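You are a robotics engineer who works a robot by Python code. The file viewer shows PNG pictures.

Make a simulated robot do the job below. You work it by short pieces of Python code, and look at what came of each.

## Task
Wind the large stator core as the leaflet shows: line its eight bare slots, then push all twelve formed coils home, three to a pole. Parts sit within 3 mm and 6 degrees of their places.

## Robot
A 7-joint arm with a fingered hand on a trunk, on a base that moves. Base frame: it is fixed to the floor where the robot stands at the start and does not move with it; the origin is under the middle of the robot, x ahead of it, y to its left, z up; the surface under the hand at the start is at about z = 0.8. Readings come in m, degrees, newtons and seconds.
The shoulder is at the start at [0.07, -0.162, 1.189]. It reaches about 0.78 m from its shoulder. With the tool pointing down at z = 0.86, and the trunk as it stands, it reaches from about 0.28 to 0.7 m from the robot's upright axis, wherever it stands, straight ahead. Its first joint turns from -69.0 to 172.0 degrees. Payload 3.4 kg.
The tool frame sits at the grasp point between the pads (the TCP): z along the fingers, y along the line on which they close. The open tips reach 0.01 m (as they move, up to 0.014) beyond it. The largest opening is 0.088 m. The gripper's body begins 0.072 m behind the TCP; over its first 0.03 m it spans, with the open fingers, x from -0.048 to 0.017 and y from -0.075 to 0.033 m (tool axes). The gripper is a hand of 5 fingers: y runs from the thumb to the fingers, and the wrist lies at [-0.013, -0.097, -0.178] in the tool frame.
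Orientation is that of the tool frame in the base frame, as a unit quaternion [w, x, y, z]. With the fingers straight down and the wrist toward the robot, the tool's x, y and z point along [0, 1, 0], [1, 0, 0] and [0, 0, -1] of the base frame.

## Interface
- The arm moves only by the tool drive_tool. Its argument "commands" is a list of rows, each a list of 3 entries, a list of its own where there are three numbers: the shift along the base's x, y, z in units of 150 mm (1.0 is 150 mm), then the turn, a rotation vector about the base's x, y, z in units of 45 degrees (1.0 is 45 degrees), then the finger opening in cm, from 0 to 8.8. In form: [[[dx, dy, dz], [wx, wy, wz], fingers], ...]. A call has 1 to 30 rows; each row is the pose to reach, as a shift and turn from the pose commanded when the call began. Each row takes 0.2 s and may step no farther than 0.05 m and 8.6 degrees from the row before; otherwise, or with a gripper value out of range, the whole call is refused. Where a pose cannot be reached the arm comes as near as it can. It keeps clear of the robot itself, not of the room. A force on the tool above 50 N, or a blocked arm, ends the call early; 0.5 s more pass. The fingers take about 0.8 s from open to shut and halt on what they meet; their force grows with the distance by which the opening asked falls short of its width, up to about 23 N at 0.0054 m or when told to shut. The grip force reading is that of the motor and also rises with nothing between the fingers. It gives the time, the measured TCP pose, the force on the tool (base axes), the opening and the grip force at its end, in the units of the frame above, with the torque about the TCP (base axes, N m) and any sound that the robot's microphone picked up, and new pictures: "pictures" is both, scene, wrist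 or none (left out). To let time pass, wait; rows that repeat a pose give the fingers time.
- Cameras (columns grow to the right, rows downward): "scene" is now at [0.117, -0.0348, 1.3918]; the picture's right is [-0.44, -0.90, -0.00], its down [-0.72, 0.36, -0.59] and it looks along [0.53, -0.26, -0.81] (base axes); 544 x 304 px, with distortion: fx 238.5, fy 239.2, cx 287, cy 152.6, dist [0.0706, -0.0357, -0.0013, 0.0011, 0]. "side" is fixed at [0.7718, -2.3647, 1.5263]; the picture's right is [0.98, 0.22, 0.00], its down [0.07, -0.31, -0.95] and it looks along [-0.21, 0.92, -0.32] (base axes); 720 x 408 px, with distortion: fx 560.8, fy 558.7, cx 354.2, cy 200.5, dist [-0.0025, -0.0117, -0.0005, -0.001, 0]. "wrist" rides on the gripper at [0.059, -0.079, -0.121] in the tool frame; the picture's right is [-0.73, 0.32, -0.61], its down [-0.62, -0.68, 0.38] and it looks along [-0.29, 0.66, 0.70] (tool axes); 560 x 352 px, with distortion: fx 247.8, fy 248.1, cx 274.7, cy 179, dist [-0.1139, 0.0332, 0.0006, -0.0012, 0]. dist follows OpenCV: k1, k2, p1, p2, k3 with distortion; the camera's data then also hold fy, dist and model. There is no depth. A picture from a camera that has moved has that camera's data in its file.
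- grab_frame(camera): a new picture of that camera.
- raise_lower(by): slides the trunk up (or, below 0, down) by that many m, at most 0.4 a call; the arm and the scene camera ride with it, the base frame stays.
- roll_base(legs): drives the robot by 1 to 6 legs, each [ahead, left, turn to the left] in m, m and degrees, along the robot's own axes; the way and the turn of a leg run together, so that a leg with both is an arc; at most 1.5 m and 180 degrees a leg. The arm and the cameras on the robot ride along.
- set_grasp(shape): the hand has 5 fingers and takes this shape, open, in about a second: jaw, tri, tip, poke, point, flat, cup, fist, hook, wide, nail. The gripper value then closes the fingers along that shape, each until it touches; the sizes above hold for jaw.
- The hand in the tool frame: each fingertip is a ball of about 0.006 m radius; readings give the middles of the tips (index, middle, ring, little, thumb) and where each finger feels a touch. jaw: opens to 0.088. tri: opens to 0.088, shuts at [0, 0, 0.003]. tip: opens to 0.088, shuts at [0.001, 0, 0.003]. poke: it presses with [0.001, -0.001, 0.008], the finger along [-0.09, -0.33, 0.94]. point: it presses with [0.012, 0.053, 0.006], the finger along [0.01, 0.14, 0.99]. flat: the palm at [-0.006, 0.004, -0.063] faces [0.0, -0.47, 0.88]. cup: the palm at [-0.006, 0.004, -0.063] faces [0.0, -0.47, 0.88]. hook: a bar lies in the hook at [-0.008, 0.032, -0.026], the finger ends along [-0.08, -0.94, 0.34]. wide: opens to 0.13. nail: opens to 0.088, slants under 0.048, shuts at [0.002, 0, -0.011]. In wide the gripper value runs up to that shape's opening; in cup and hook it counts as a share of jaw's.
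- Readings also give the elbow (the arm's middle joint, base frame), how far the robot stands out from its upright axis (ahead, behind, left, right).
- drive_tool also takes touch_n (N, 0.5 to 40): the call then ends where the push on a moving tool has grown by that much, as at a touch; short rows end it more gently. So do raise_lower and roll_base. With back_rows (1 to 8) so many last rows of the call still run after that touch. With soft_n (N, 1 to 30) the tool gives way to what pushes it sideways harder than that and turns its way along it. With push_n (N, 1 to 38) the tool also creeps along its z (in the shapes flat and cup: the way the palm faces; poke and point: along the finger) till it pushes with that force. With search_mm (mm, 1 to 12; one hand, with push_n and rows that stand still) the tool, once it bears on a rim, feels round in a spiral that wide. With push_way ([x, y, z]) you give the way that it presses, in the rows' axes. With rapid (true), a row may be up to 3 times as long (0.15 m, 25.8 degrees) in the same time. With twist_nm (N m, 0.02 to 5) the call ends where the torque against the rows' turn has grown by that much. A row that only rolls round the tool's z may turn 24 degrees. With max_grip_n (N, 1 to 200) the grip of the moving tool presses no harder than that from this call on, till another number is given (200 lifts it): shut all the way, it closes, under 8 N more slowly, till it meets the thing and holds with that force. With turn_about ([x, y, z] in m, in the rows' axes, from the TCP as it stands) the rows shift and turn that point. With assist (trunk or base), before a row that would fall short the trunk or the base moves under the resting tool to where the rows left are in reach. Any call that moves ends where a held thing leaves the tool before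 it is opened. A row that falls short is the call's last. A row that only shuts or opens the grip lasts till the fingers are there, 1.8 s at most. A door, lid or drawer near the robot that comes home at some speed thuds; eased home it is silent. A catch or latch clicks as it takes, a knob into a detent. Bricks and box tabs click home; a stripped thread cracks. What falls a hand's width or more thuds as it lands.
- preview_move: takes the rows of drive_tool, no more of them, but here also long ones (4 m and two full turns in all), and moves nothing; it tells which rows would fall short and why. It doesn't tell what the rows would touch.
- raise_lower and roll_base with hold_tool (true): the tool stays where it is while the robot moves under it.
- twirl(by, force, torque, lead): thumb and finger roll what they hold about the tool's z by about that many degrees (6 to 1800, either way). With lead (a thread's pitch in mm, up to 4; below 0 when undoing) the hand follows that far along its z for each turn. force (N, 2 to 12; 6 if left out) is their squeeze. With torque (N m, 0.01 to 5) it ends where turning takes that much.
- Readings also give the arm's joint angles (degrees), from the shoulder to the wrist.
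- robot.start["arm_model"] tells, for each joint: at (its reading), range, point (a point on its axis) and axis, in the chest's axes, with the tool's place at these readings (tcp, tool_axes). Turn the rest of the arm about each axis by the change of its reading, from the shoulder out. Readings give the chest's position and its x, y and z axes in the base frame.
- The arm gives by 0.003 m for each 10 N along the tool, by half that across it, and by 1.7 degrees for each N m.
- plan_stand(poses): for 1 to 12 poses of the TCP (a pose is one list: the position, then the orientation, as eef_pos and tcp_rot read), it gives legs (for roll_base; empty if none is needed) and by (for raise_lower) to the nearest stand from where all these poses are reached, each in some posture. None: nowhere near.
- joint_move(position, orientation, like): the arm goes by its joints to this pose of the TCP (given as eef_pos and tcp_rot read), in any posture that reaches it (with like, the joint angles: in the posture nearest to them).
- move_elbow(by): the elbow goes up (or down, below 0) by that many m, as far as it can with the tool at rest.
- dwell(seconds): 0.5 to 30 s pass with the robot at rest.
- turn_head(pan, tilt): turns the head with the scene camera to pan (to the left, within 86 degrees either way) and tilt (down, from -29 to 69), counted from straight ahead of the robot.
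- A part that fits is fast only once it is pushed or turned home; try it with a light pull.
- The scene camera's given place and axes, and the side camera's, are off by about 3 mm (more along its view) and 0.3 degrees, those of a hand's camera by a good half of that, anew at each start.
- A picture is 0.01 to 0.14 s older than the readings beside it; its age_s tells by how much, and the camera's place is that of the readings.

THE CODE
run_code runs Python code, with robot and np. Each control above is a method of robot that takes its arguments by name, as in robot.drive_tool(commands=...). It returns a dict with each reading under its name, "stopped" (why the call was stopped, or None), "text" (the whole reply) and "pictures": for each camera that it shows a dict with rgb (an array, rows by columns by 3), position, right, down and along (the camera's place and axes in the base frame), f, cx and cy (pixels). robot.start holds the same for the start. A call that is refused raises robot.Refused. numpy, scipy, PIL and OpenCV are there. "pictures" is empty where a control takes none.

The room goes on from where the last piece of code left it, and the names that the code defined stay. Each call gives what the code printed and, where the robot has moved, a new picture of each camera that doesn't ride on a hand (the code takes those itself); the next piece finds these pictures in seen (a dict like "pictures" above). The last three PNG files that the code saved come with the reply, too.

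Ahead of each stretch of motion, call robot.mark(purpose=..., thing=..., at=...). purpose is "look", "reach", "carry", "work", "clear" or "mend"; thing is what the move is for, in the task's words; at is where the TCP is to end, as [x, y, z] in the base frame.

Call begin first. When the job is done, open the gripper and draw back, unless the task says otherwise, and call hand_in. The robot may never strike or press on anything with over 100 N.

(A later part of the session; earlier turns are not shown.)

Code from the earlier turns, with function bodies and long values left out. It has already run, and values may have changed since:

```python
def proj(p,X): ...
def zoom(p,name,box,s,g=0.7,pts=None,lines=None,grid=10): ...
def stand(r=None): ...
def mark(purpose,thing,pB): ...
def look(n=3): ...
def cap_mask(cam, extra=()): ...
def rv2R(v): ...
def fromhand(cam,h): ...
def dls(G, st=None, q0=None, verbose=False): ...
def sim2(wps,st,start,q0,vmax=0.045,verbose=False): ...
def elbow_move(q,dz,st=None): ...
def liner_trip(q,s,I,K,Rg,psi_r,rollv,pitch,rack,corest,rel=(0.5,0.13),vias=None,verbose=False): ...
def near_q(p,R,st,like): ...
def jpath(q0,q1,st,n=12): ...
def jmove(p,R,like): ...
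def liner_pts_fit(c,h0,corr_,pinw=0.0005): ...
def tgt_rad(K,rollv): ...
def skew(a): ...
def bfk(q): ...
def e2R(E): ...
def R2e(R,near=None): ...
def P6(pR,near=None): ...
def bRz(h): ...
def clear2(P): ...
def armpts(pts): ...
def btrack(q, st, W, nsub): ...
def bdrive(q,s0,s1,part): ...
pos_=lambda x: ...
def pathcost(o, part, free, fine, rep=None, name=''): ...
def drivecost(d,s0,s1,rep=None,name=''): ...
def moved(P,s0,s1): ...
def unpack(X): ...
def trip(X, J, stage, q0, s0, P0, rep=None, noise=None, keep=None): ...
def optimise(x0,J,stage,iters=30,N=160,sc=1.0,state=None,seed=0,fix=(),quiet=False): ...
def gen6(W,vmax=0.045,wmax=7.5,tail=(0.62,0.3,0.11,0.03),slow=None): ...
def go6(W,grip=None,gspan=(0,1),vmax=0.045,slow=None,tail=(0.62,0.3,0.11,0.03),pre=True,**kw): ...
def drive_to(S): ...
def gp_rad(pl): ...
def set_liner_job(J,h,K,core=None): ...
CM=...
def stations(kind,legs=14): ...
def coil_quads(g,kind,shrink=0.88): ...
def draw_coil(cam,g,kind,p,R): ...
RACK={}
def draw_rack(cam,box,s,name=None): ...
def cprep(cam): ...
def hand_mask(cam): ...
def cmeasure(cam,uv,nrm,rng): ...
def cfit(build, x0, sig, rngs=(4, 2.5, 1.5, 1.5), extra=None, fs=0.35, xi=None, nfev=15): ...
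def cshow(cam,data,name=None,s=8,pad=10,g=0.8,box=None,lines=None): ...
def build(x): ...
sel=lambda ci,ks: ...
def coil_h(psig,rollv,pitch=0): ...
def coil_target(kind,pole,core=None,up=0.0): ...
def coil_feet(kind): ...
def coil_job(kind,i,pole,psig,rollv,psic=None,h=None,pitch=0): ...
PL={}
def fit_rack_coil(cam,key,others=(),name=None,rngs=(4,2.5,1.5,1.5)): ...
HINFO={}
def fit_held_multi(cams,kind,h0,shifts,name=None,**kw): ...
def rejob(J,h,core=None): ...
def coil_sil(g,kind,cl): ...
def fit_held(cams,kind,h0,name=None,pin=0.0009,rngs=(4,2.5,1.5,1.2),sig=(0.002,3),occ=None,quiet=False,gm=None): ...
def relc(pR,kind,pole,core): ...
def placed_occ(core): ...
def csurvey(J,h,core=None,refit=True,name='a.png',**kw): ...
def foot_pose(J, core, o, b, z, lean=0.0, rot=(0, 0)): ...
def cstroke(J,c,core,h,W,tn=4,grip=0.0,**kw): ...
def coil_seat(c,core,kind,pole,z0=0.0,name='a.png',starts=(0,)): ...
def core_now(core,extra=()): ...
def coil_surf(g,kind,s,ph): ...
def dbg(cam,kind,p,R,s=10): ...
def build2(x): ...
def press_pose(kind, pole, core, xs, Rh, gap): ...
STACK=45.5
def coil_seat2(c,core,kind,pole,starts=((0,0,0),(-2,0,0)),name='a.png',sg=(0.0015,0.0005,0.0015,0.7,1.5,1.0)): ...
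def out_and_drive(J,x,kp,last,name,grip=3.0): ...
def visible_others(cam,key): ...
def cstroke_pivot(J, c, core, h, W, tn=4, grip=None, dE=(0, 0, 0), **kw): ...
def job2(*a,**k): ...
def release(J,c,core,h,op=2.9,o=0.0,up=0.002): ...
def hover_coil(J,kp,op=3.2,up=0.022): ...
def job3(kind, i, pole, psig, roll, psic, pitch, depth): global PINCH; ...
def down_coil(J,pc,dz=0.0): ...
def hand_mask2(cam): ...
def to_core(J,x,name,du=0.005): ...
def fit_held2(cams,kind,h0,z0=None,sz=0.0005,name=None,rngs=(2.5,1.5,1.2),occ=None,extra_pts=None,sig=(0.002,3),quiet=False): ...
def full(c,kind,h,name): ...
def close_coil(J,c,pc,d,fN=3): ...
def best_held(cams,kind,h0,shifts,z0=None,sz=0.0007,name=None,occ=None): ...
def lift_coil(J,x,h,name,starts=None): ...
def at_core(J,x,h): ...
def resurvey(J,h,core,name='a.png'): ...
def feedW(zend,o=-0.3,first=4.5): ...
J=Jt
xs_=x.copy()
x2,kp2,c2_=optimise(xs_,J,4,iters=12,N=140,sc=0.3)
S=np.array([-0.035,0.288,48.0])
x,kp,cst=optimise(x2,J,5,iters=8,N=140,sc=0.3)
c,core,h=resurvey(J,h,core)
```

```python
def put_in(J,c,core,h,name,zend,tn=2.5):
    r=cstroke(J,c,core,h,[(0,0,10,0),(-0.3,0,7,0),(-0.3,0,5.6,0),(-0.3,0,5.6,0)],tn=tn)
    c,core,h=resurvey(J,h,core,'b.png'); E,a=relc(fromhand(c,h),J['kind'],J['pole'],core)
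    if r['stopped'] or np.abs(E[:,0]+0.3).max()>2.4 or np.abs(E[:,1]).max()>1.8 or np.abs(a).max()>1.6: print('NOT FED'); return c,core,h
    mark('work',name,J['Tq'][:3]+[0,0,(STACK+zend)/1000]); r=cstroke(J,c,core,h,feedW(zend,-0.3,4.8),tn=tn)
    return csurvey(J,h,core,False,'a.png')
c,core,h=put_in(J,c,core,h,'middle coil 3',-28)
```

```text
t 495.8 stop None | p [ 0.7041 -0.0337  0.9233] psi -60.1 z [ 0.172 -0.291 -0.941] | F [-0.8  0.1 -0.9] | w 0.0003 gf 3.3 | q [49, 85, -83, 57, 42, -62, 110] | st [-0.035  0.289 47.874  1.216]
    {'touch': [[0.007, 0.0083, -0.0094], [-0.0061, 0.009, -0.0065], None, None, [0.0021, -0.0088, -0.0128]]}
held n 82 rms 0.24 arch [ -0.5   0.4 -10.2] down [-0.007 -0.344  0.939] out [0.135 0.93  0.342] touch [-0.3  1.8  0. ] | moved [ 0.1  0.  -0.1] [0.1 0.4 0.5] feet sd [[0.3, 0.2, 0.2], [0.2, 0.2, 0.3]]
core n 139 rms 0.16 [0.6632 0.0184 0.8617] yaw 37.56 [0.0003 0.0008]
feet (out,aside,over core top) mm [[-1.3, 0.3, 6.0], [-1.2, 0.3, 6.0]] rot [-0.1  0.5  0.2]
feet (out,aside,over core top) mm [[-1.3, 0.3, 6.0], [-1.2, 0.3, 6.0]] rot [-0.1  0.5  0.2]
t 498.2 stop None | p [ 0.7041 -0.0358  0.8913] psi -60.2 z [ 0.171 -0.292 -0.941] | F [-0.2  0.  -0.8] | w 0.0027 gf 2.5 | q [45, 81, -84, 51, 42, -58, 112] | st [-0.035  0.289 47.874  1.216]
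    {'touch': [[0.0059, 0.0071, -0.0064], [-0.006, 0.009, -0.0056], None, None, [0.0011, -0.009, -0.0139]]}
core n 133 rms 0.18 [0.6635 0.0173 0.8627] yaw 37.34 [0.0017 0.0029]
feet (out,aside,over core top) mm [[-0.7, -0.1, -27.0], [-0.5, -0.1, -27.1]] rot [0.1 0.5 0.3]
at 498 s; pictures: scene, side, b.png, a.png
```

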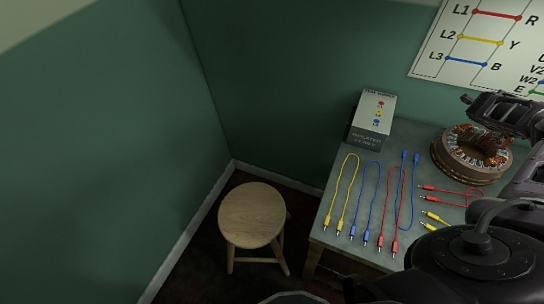

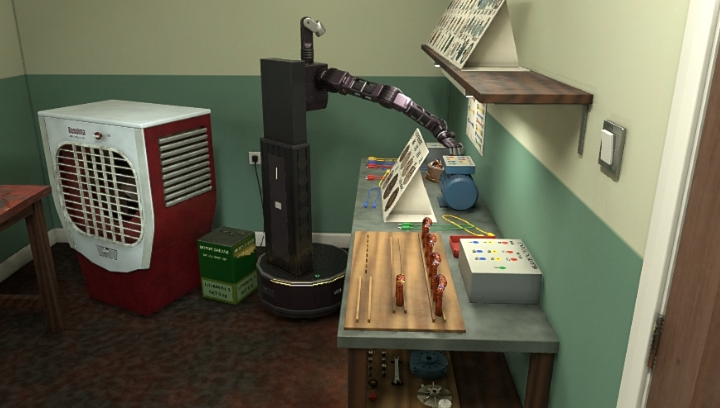

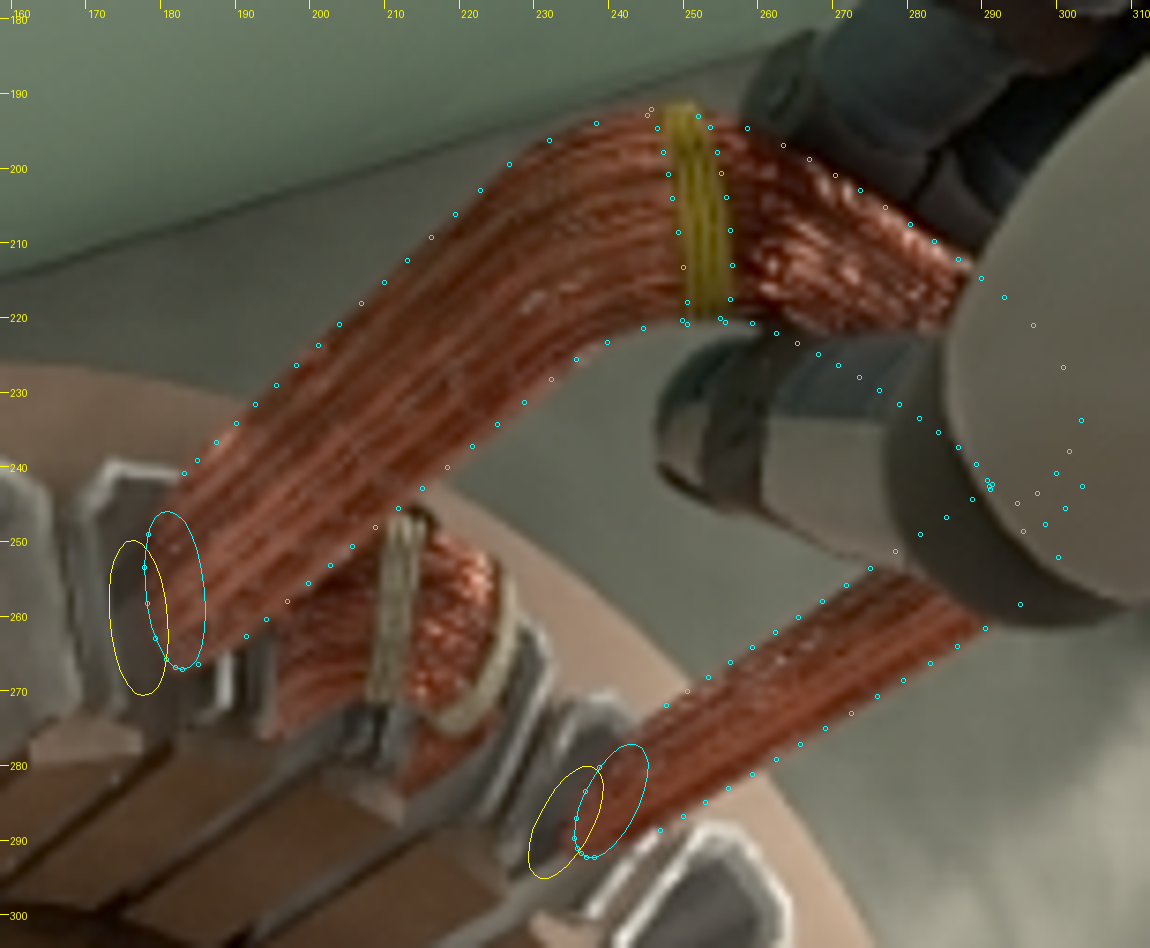

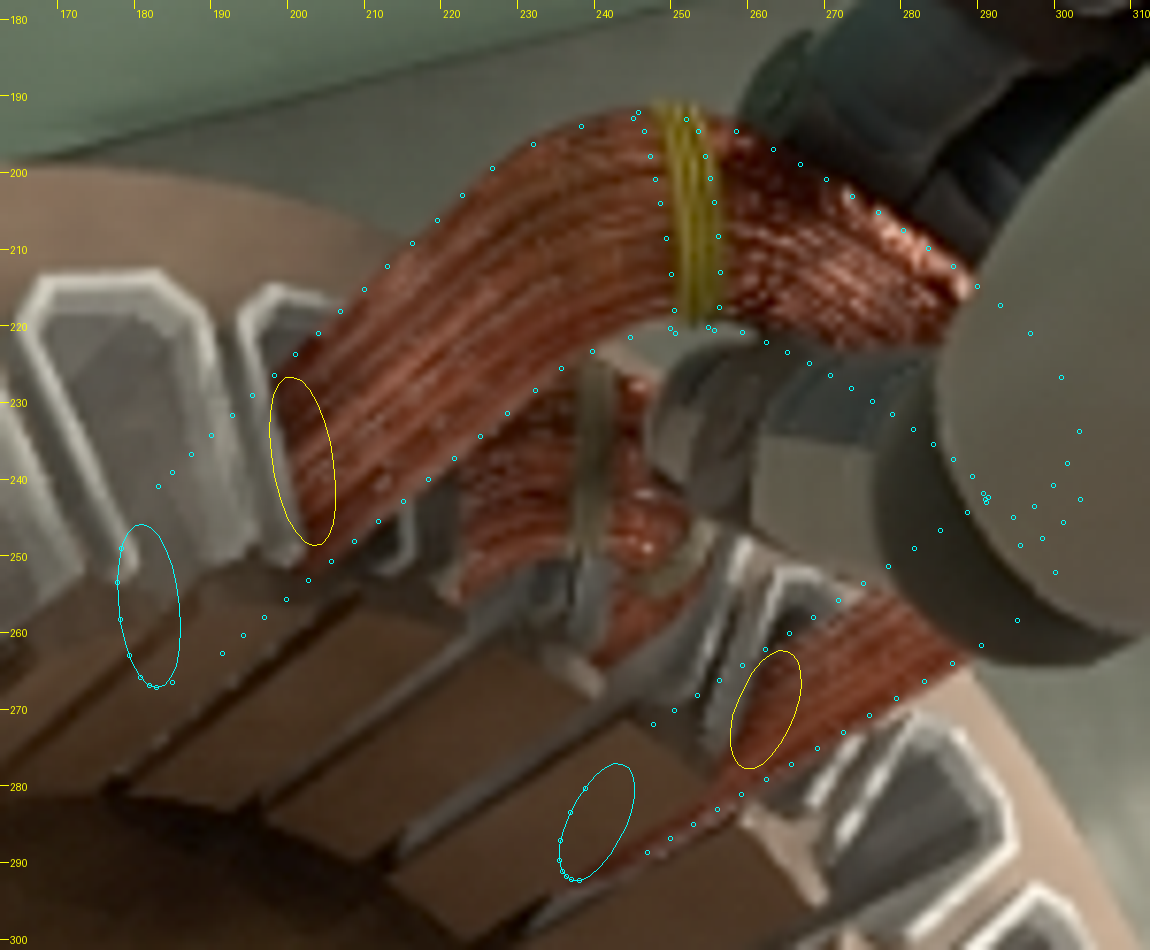

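```python
c,core=release(J,c,core,h,op=3.2,o=0.0,up=0.001); zoom(c,'b.png',(60,130,380,352),3.3)
```

```text
t 500.6 stop None | p [ 0.7045 -0.0365  0.8908] psi -60.1 z [ 0.17  -0.29  -0.942] | F [-0.2  0.  -0.4] | w 0.0302 gf 0.1 | q [45, 81, -84, 51, 42, -58, 112] | st [-0.035  0.289 47.874  1.216]
None
core n 123 rms 0.17 [0.6641 0.0169 0.8608] yaw 37.41 [0.0029 0.0028]
coil M B off mm [-0.77 -0.03 -0.48] rot [-0.1 -0.   0.4] n 41 rms 0.29 sd [0.74 0.34 0.65] [0.5 1.  0.7]
at 501 s; pictures: scene, side, a.png, b.png
```

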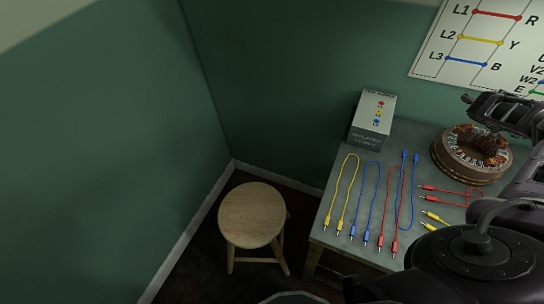

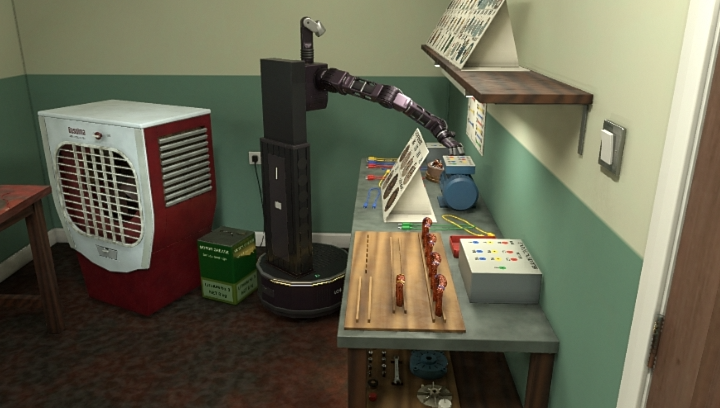

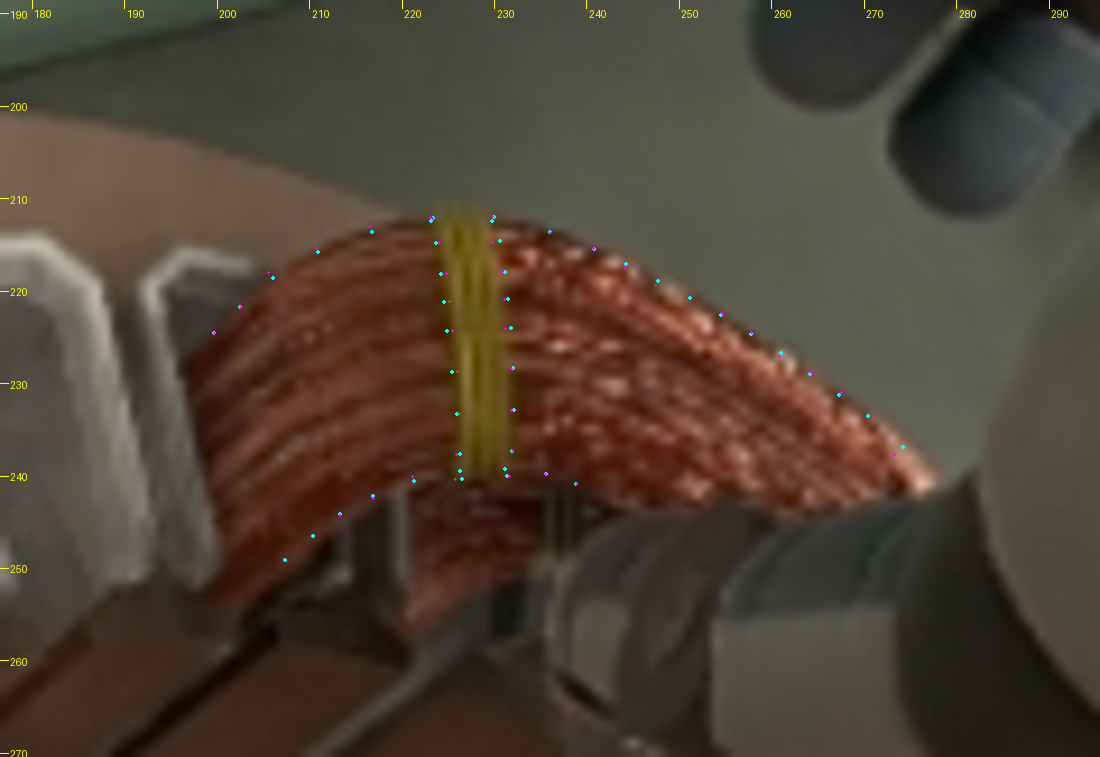

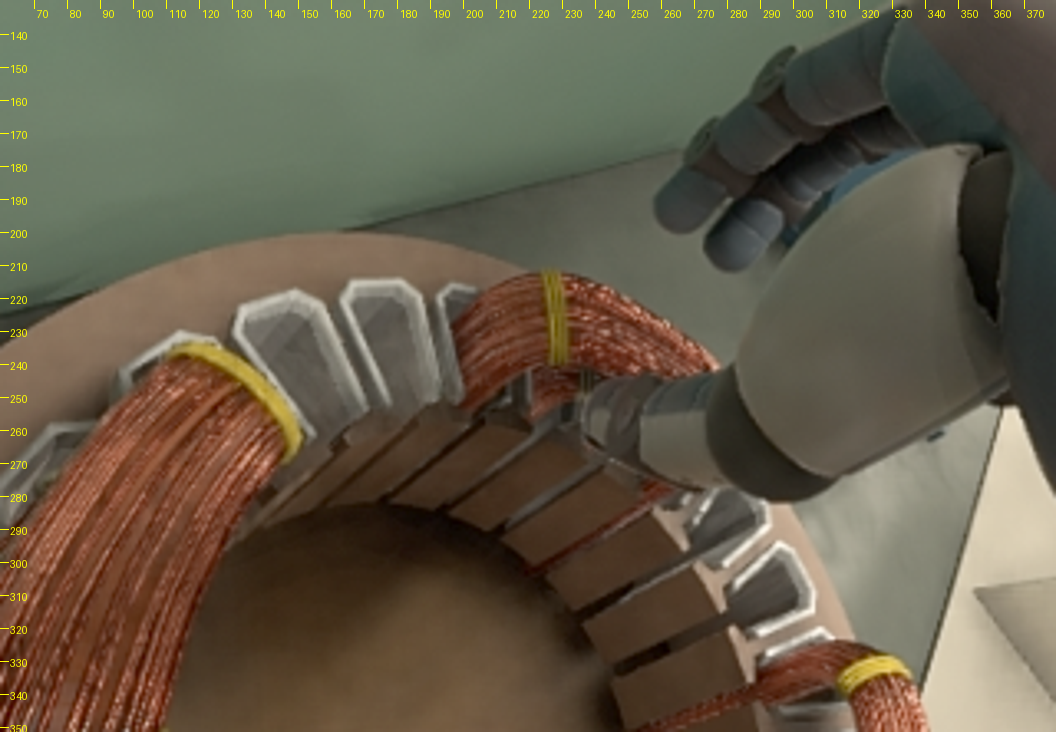

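```python
res={}
Jt=job3('M',3,'C',-184,0,-58.5,4.5,0.010); print(Jt['G'],Jt['Tp'])
x0=PL['SC3'][0].copy(); x0[13]+=0.02; x0[:6]=[0.54,0.0,0.97,-78,-5,15]
x,kp,cst=optimise(x0,Jt,0,iters=50,N=160,sc=0.7,seed=2); J=Jt; print(kp['out'].round(3))
```

```text
[   0.4178   -1.1667    0.8685 -184.        0.        4.5   ] [  0.6243   0.071    0.9343 -56.57     0.       4.5   ]
cost 102.3
out       rows 14 m 13 fine 0 rate 12 ac 0.093 hc 0.034/0.049 err 0.0018 q [44, 134, -92, 115, 126, -66, 120]
drive     to [-0.03  -0.786 53.28   1.216] clr 0.051 umax -0.030 tin 0.122
reach     rows 13 m 9 fine 11 rate 12 ac 0.136 hc 0.052/0.106 err 0.0013 q [41, 103, -126, 62, 153, -67, 158]
lift      rows 6 m 8 fine 0 rate 11 ac 0.126 hc 0.050/0.117 err 0.0009 q [29, 135, -100, 100, 124, -65, 148]
drive     to [-0.061  0.246 58.051  1.216] clr 0.054 umax -0.030 tin 0.098
approach  rows 14 m 14 fine 27 rate 7 ac 0.080 hc 0.034/0.063 err 0.0006 q [12, 97, -61, 74, 73, -51, 113]
{'V1': [0.523, -0.009, 0.919, -63.526, 11.311, 16.843], 'C1': [0.384, -0.221, 0.993, -109.355, -24.926, 37.544], 'S1': [-0.03, -0.786, 53.28], 'C2': [0.399, -0.354, 1.004, -150.925, -5.396, 6.259], 'S2': [-0.061, 0.246, 58.051], 'V2': [0.526, -0.017, 1.006, -93.683, 2.483, 1.219]}
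[[   0.705   -0.036    0.891  -60.059    0.179  -19.662]
 [   0.705   -0.036    0.926  -60.059    0.179  -19.662]
 [   0.523   -0.009    0.919  -63.526   11.311   16.843]
 [   0.349    0.068    0.993 -109.355  -24.926   37.544]]
at 501 s; pictures: none, as the robot has not moved
```

```python
x[2]=0.945
x,kp,cst=optimise(x,J,0,iters=20,N=160,sc=0.3,seed=4,fix=(2,)); PL['MC3']=(x,kp,cst); print(kp['out'].round(3))
assert cst<115
x,kp,cst=out_and_drive(J,x,kp,'middle coil 3','middle coil 4',3.2); print(kp['reach'].round(3))
```

```text
cost 102.8
out       rows 15 m 13 fine 0 rate 15 ac 0.095 hc 0.047/0.047 err 0.0019 q [46, 134, -92, 111, 127, -68, 118]
drive     to [-0.028 -0.786 54.366  1.216] clr 0.044 umax -0.028 tin 0.121
reach     rows 13 m 10 fine 11 rate 13 ac 0.133 hc 0.053/0.106 err 0.0013 q [45, 104, -131, 62, 153, -67, 158]
lift      rows 6 m 8 fine 0 rate 13 ac 0.118 hc 0.057/0.116 err 0.0011 q [31, 136, -103, 96, 125, -68, 141]
drive     to [-0.062  0.247 59.345  1.216] clr 0.057 umax -0.027 tin 0.097
approach  rows 14 m 12 fine 28 rate 7 ac 0.080 hc 0.034/0.052 err 0.0007 q [15, 97, -66, 73, 75, -49, 112]
{'V1': [0.515, -0.01, 0.945, -62.528, 11.479, 15.565], 'C1': [0.395, -0.231, 0.995, -110.335, -24.985, 38.47], 'S1': [-0.028, -0.786, 54.366], 'C2': [0.4, -0.372, 1.015, -148.865, -6.471, 6.128], 'S2': [-0.062, 0.247, 59.345], 'V2': [0.527, -0.026, 1.01, -91.921, 3.493, 3.434]}
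[[   0.705   -0.036    0.891  -60.059    0.179  -19.662]
 [   0.705   -0.036    0.926  -60.059    0.179  -19.662]
 [   0.515   -0.01     0.945  -62.528   11.479   15.565]
 [   0.359    0.058    0.995 -110.335  -24.985   38.47 ]]
model {'n': 18, 'm': 13, 'step': 12, 'ac': np.float64(0.09), 'hc': np.float64(0.047), 'err': np.float64(0.0), 'q': [37, 133, -91, 111, 133, -63, 113]}
preview: every row is in reach
t 505.2 stop None | p [0.3595 0.0585 0.9963] psi -128.9 z [-0.091  0.695 -0.713] | F [0.1 0.6 0.2] | w 0.0305 gf 0.1 | q [45, 134, -92, 112, 127, -67, 119] | st [-0.036  0.289 47.874  1.216]
drive clr 0.046 umax -0.025 tin 0.121
t 511.1 stop None | p [ 0.3721 -0.9885  0.996 ] psi -123.4 z [-0.154  0.682 -0.715] | F [ 0.1  0.1 -0.2] | w 0.0305 gf 0.1 | q [45, 134, -92, 112, 128, -67, 119] | st [-0.043 -0.796 53.217  1.216]
landed off [-0.017 -0.009 -1.526]
cost 70.1
reach     rows 13 m 8 fine 10 rate 11 ac 0.138 hc 0.053/0.106 err 0.0013 q [38, 102, -122, 61, 153, -69, 160]
lift      rows 5 m 7 fine 0 rate 10 ac 0.132 hc 0.057/0.117 err 0.0007 q [28, 135, -103, 100, 125, -63, 151]
drive     to [-0.063  0.207 63.898  1.216] clr 0.038 umax -0.028 tin 0.096
approach  rows 14 m 13 fine 28 rate 7 ac 0.062 hc 0.036/0.056 err 0.0005 q [15, 99, -69, 75, 77, -49, 116]
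{'V1': [0.515, -0.01, 0.945, -62.528, 11.479, 15.565], 'C1': [0.395, -0.231, 0.995, -110.335, -24.985, 38.47], 'S1': [-0.025, -0.787, 54.743], 'C2': [0.39, -0.37, 1.005, -155.257, -1.911, 5.332], 'S2': [-0.063, 0.207, 63.898], 'V2': [0.532, -0.015, 1.017, -94.083, -0.382, 6.96]}
[[   0.372   -0.989    0.996 -105.258  -24.682   38.147]
 [   0.418   -1.167    0.919 -184.       0.       4.5  ]
 [   0.418   -1.167    0.869 -184.       0.       4.5  ]]
at 511 s; pictures: scene, side
```

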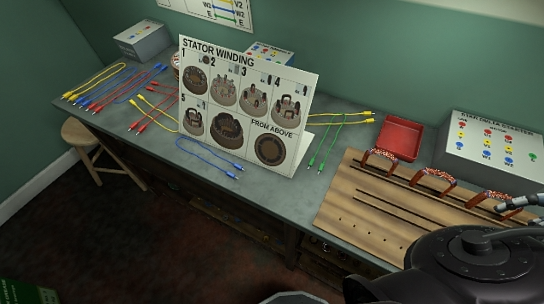

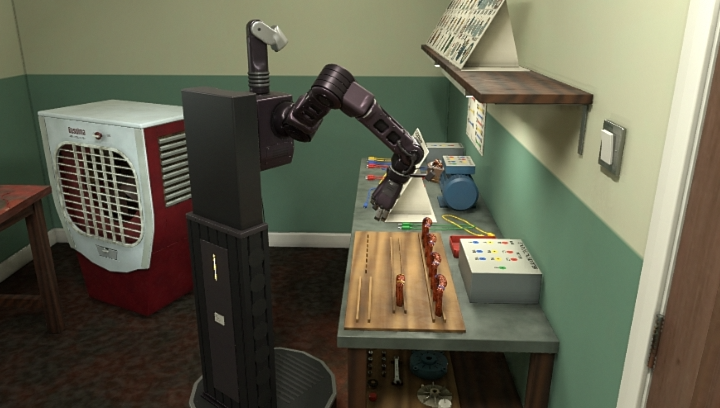

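```python
c,pc=hover_coil(J,kp,3.2,0.025); pc1=pc
assert np.linalg.norm(pc[0]-RACK['M',3])<0.006
c,pc,d=down_coil(J,pc)
```

```text
model {'n': 15, 'm': 10, 'step': 8, 'ac': np.float64(0.13), 'hc': np.float64(0.101), 'err': np.float64(0.0), 'q': [28, 105, -113, 64, 153, -69, 159]}
preview: every row is in reach
t 514.5 stop None | p [ 0.4165 -1.1696  0.8933] psi 176.0 z [ 0.077 -0.008 -0.997] | F [-0.8 -0.3  0. ] | w 0.0305 gf 0.0 | q [34, 107, -115, 65, 149, -70, 162] | st [-0.042 -0.796 53.217  1.216]
coil ('M', 3) n 73 rms 0.24 d mm [-1.72  1.07 -0.43] [-0.19  0.12] yaw 0.5 sd [0.59 0.51 0.74]
to go [ -0.6   4.2 -25.2] [[0.0074, 0.0219, 0.0028], [-0.0075, 0.0222, 0.0033], [-0.0206, -0.0058, -0.0469], [-0.0308, -0.0069, -0.0511], [-0.0001, -0.0215, 0.0033]]
t 515.9 stop None | p [ 0.4177 -1.1661  0.8677] psi 175.9 z [ 0.076 -0.008 -0.997] | F [-0.8  1.2  0.3] | w 0.0305 gf 0.0 | q [35, 103, -119, 63, 152, -68, 161] | st [-0.042 -0.797 53.217  1.218]
coil ('M', 3) n 66 rms 0.25 d mm [-0.57  0.02 -0.45] [-0.06  0.  ] yaw 0.6 sd [0.55 0.5  0.58]
left [-0.5 -0.6  0.4]
tips rel arch [[-19.5, -5.6, -11.7], [-18.7, 9.2, -12.3], [24.3, -1.3, -8.9]]
at 516 s; pictures: scene, side, a.png
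```

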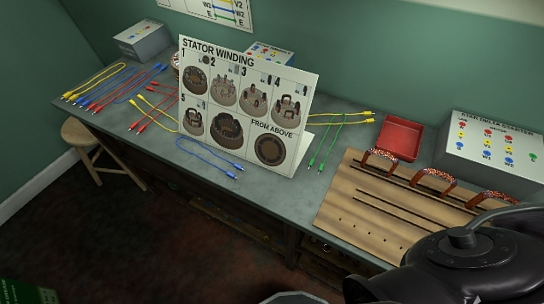

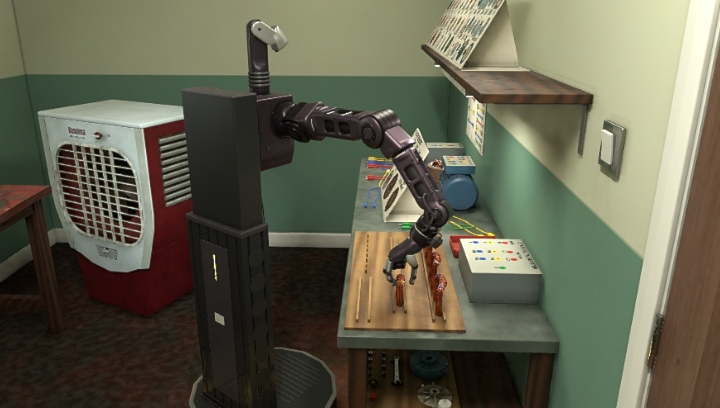

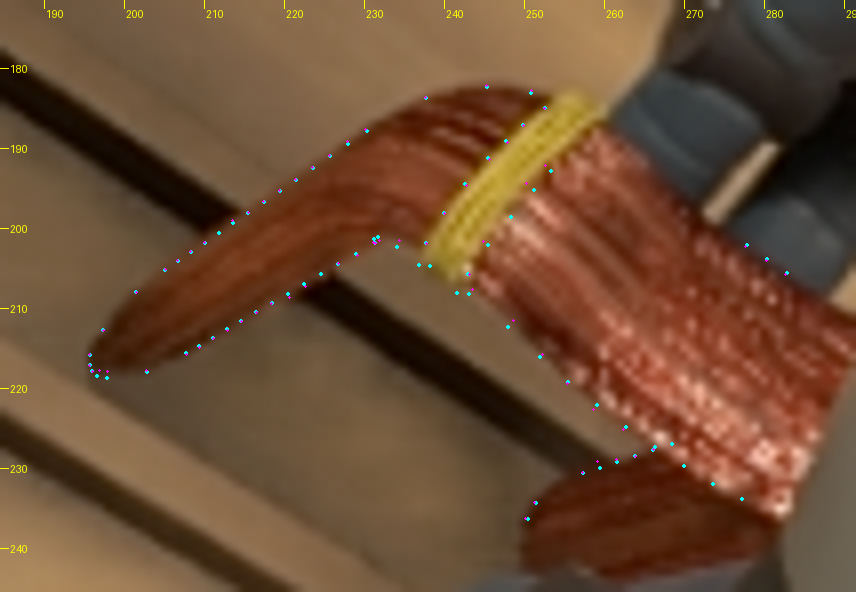

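```python
c,h=close_coil(J,c,pc,d+np.array([-0.001,0,0]),3)
```

```text
t 518.9 stop None | p [ 0.4157 -1.1643  0.8699] psi 176.0 z [ 0.075 -0.005 -0.997] | F [ 0.2 -0.  -0.2] | w 0.0046 gf 3.2 | q [35, 103, -118, 64, 151, -67, 161] | st [-0.042 -0.797 53.217  1.218]
    {'mean force': [0.09, 0.17, 0.01], 'touch': [[0.0077, 0.0089, -0.0058], [-0.008, 0.0118, -0.0072], None, None, [0.0018, -0.0084, -0.0058]]}
[[0.0077, 0.0082, 0.0026], [-0.0071, 0.005, 0.0032], [0.0005, -0.0094, 0.0019]]
held n 61 rms 0.20 arch [-0.   2.1 -5.5] down [-0.017  0.102  0.995] out [-0.155 -0.983  0.098] touch [ 0.9 -1.   0.8] | moved [-0.   0.1  0.1] [-0.   0.   0.1] feet sd [[0.8, 0.2, 0.7], [0.3, 0.2, 0.6]]
in rack [-1.8  2.3  0.4] [1.1 1.5 4.9]
at 519 s; pictures: scene, side, a.png
```

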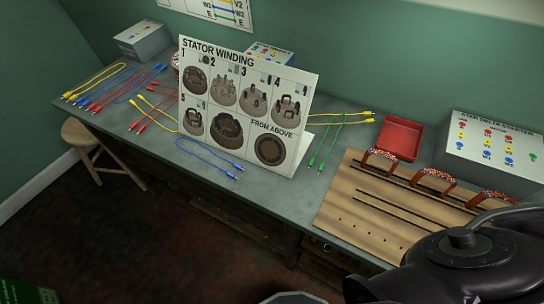

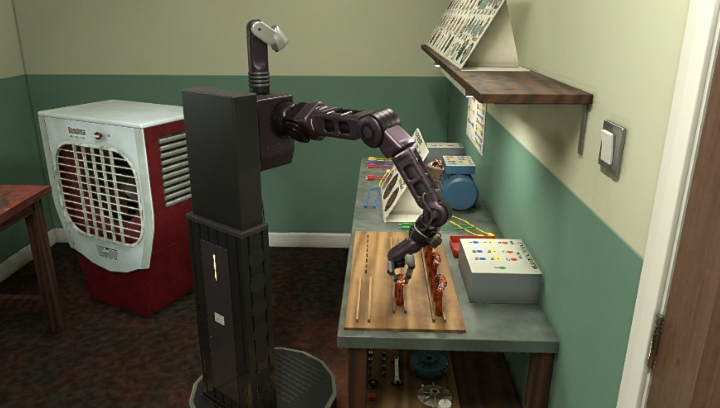

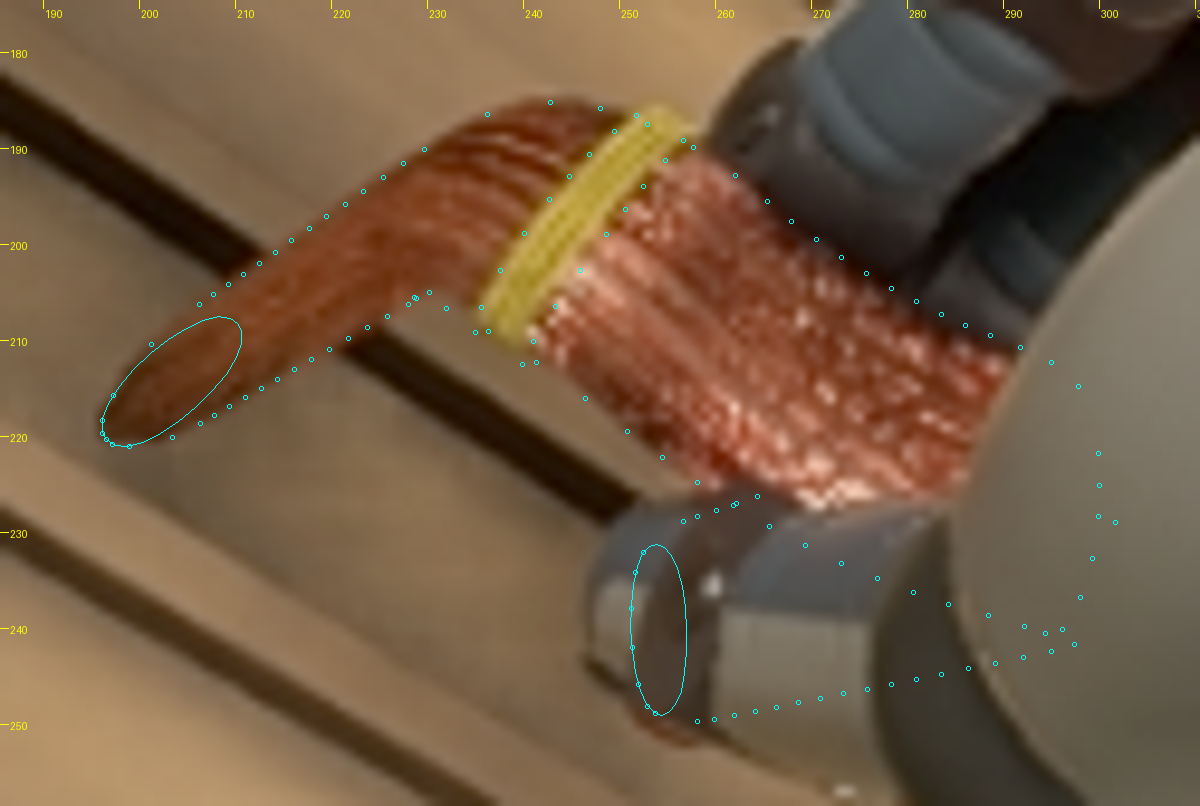

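```python
x,c,h=lift_coil(J,x,h,'middle coil 4'); zoom(c,'b.png',(235,225,275,265),25,grid=2)
```

```text
model {'n': 10, 'm': 9, 'step': 8, 'ac': np.float64(0.126), 'hc': np.float64(0.085), 'err': np.float64(0.0), 'q': [17, 131, -104, 97, 139, -59, 142]}
preview: every row is in reach
t 521.4 stop None | p [ 0.3377 -1.1678  1.0022] psi -159.0 z [ 0.03   0.094 -0.995] | F [ 0.1 -0.  -0.9] | w 0.0037 gf 3.2 | q [26, 134, -104, 98, 130, -64, 149] | st [-0.042 -0.797 53.217  1.218]
    {'touch': [[0.0084, 0.0085, -0.0084], [-0.0089, 0.0117, -0.0076], None, None, [0.0013, -0.0082, -0.0058]]}
[[0.0067, 0.0067, 0.0025], [-0.0071, 0.0036, 0.0028], [0.0005, -0.0094, 0.0019]]
held n 63 rms 0.22 arch [ 0.   1.9 -5.3] down [0.007 0.123 0.992] out [-0.129 -0.984  0.123] touch [ 0.7 -0.6  1.7] | moved [-0.  -0.1 -0. ] [-0.  -0.1 -0.3] feet sd [[0.7, 0.2, 0.8], [0.3, 0.2, 0.7]]
rot vs plan [-0.1  2.6  3.4] Tp [  0.624   0.071   0.936 -59.961  -0.385   7.077]
at 521 s; pictures: scene, side, a.png, b.png
```

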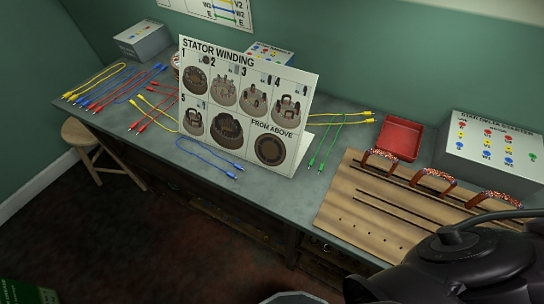

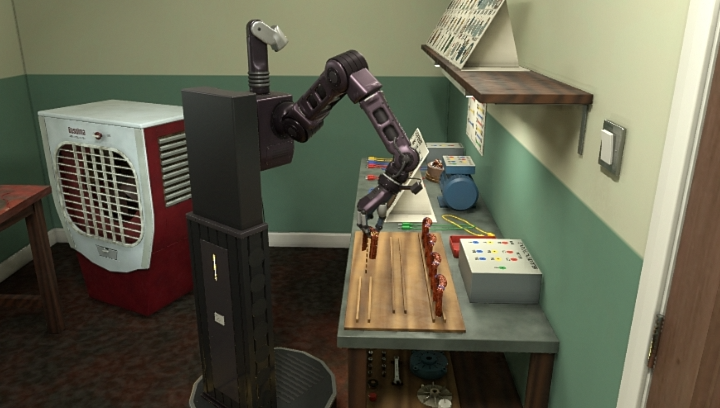

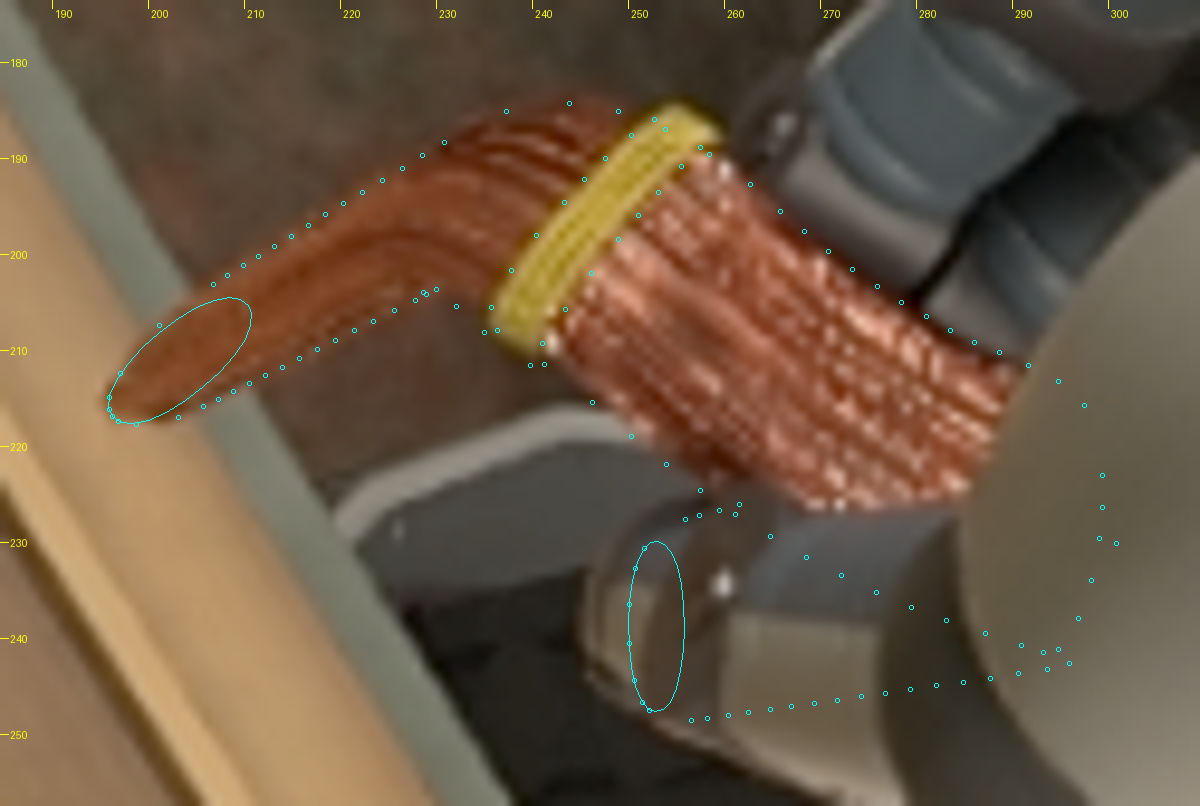

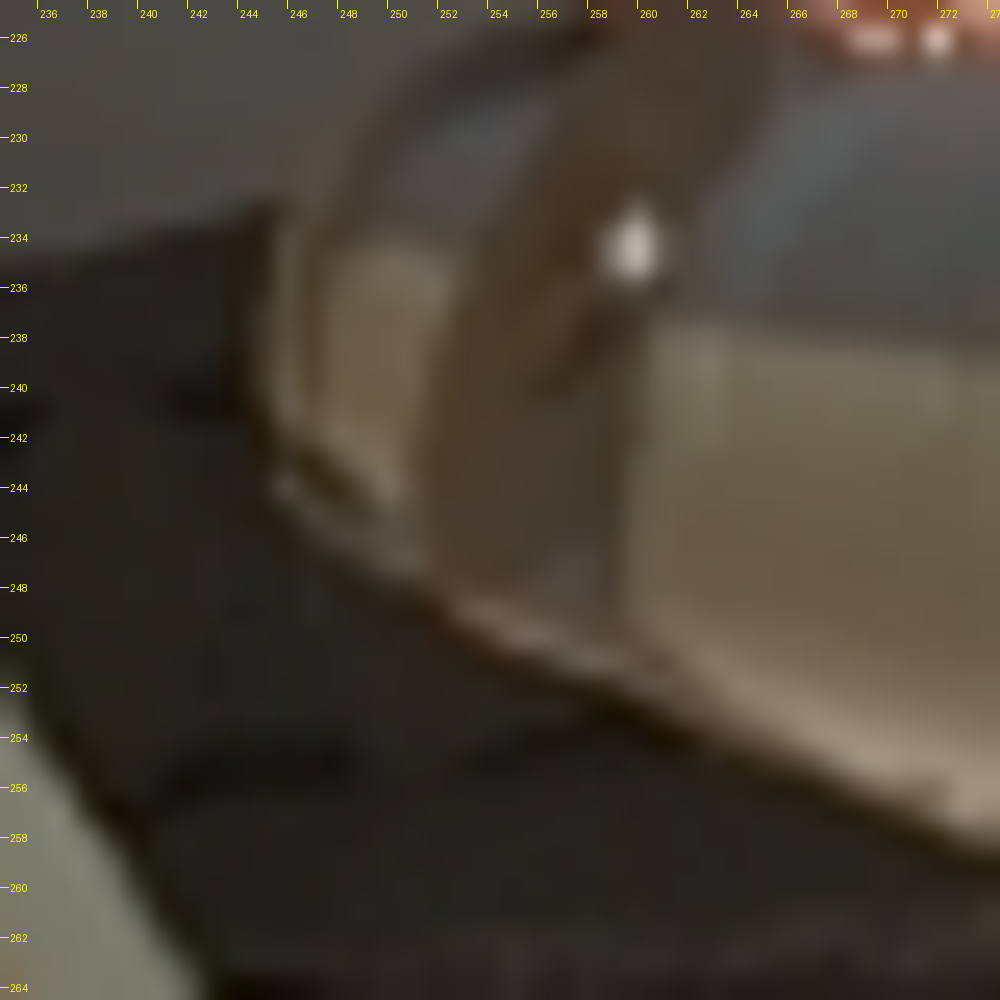

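```python
def fit_held2(cams,kind,h0,z0=None,sz=0.0005,name=None,rngs=(2.5,1.5,1.2),occ=None,extra_pts=None,sig=(0.002,3),quiet=False):
    for c in cams: c['mask']=cap_mask(c)
    tc=[np.mean([np.mean([a for a in t[:2] if a is not None],0),t[4]],0) for t in (c['r'].get('touch') for c in cams) if t and (t[0] is not None or t[1] is not None) and t[4] is not None]; tc=np.mean(tc,0) if tc else None
    H=lambda x:(h0[0]+x[:3],rv2R(x[3:])@h0[1]); ph=np.linspace(0,2*np.pi,73)
    def build(x): return [(c,CM,kind,*fromhand(c,H(x)),occ) for c in cams]
    def ex(x):
        hh=H(x); o=[]
        if tc is not None: o.append((hh[1].T@(tc-hh[0]))[0]/0.001)
        if z0 is not None: o.append((hh[0][2]-z0)/sz)
        for s_,n_,val,sd in (extra_pts or []):   # support line of the ring at s_ along picture direction n_
            p,R=fromhand(cams[-1],hh); o.append(((proj(cams[-1],coil_surf(CM,kind,np.full(73,s_),ph)/1000@R.T+p)@np.array(n_)).max()-val)/sd)
        return o
    x,info=cfit(build,np.zeros(6),[sig[0]]*3+[sig[1]]*3,rngs,extra=ex); h=H(x); HINFO['i']=info
    F=coil_feet(kind); Jm=np.array([np.c_[np.eye(3),-np.radians(1)*skew(h[1]@f)] for f in F]); sdF=[np.sqrt(np.diag(h[1].T@j@info['cov']@j.T@h[1]))*1000 for j in Jm]
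    if not quiet: print('held n',info['n'],'rms %.2f'%info['rms'],'arch',(h[0]*1000).round(1),'down',(-h[1][:,2]).round(3),'out',h[1][:,0].round(3),'touch',None if tc is None else (h[1].T@(tc-h[0])*1000).round(1),'| moved',(x[:3]*1000).round(1),(h0[1].T@x[3:]).round(1),'feet sd',np.round(sdF,1).tolist())
    if name: full(cams[-1],kind,h,name)
    return h
h3=fit_held2([c],'M',h,-0.0057,0.0008,'a.png',extra_pts=[(4.0,(0,1),249.6,0.4)])
F=coil_feet('M'); print(((F@h3[1].T+h3[0]-(F@h[1].T+h[0]))@h[1]*1000).round(2))
```

```text
held n 64 rms 0.25 arch [ 0.   1.6 -5.7] down [0.009 0.111 0.994] out [-0.103 -0.988  0.111] touch [ 0.5 -0.6  1.2] | moved [-0.  -0.3 -0.4] [-0.2 -0.7 -1.5] feet sd [[0.4, 0.2, 0.7], [0.3, 0.2, 0.6]]
[[ 1.65 -0.11  0.27]
 [ 0.38 -0.09  0.43]]
at 521 s; pictures: a.png
```

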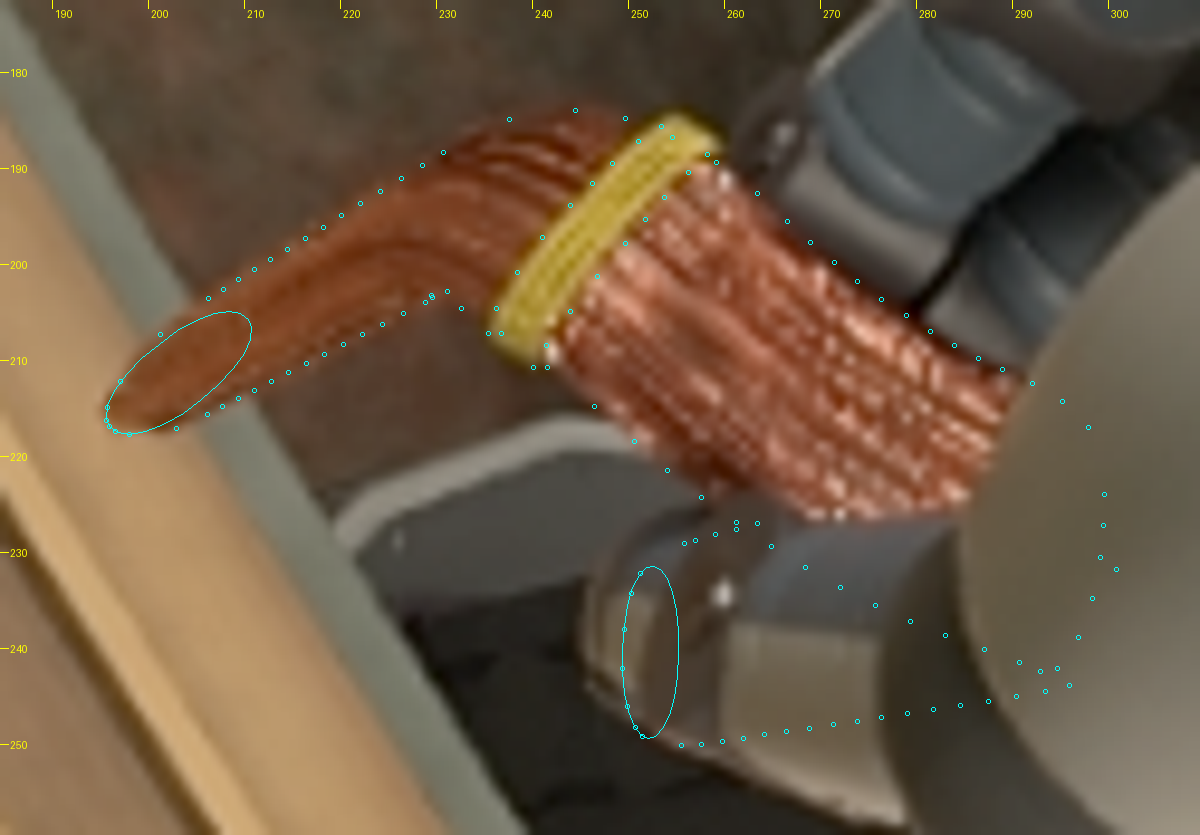

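```python
h=h3; J['h']=h; rejob(J,h); x=to_core(J,x,'middle coil 4'); c=look(7); h4=fit_held2([c],'M',h,-0.0057,0.0006,'a.png'); zoom(c,'b.png',(235,225,275,265),25,grid=2)
```

```text
drive clr 0.034 umax -0.025 tin 0.092
t 526.8 stop None | p [ 0.4101 -0.127   1.0021] psi -143.2 z [ 0.002  0.1   -0.995] | F [ 1.1 -0.1 -1. ] | w 0.0046 gf 2.8 | q [26, 134, -104, 98, 130, -64, 149] | st [-0.059  0.125 69.     1.216]
    {'touch': [[0.0084, 0.0089, -0.0074], [-0.0087, 0.0119, -0.0077], None, None, [0.0005, -0.0079, -0.0065]]}
landed off [ 0.019 -0.017 -0.152]
held n 70 rms 0.22 arch [-0.1  1.8 -5.6] down [0.01  0.126 0.992] out [-0.081 -0.989  0.126] touch [ 0.3 -0.3  1.5] | moved [-0.1  0.2  0.2] [ 0.   0.9 -1.3] feet sd [[0.7, 0.3, 0.6], [0.5, 0.3, 0.5]]
at 527 s; pictures: scene, side, a.png, b.png
```

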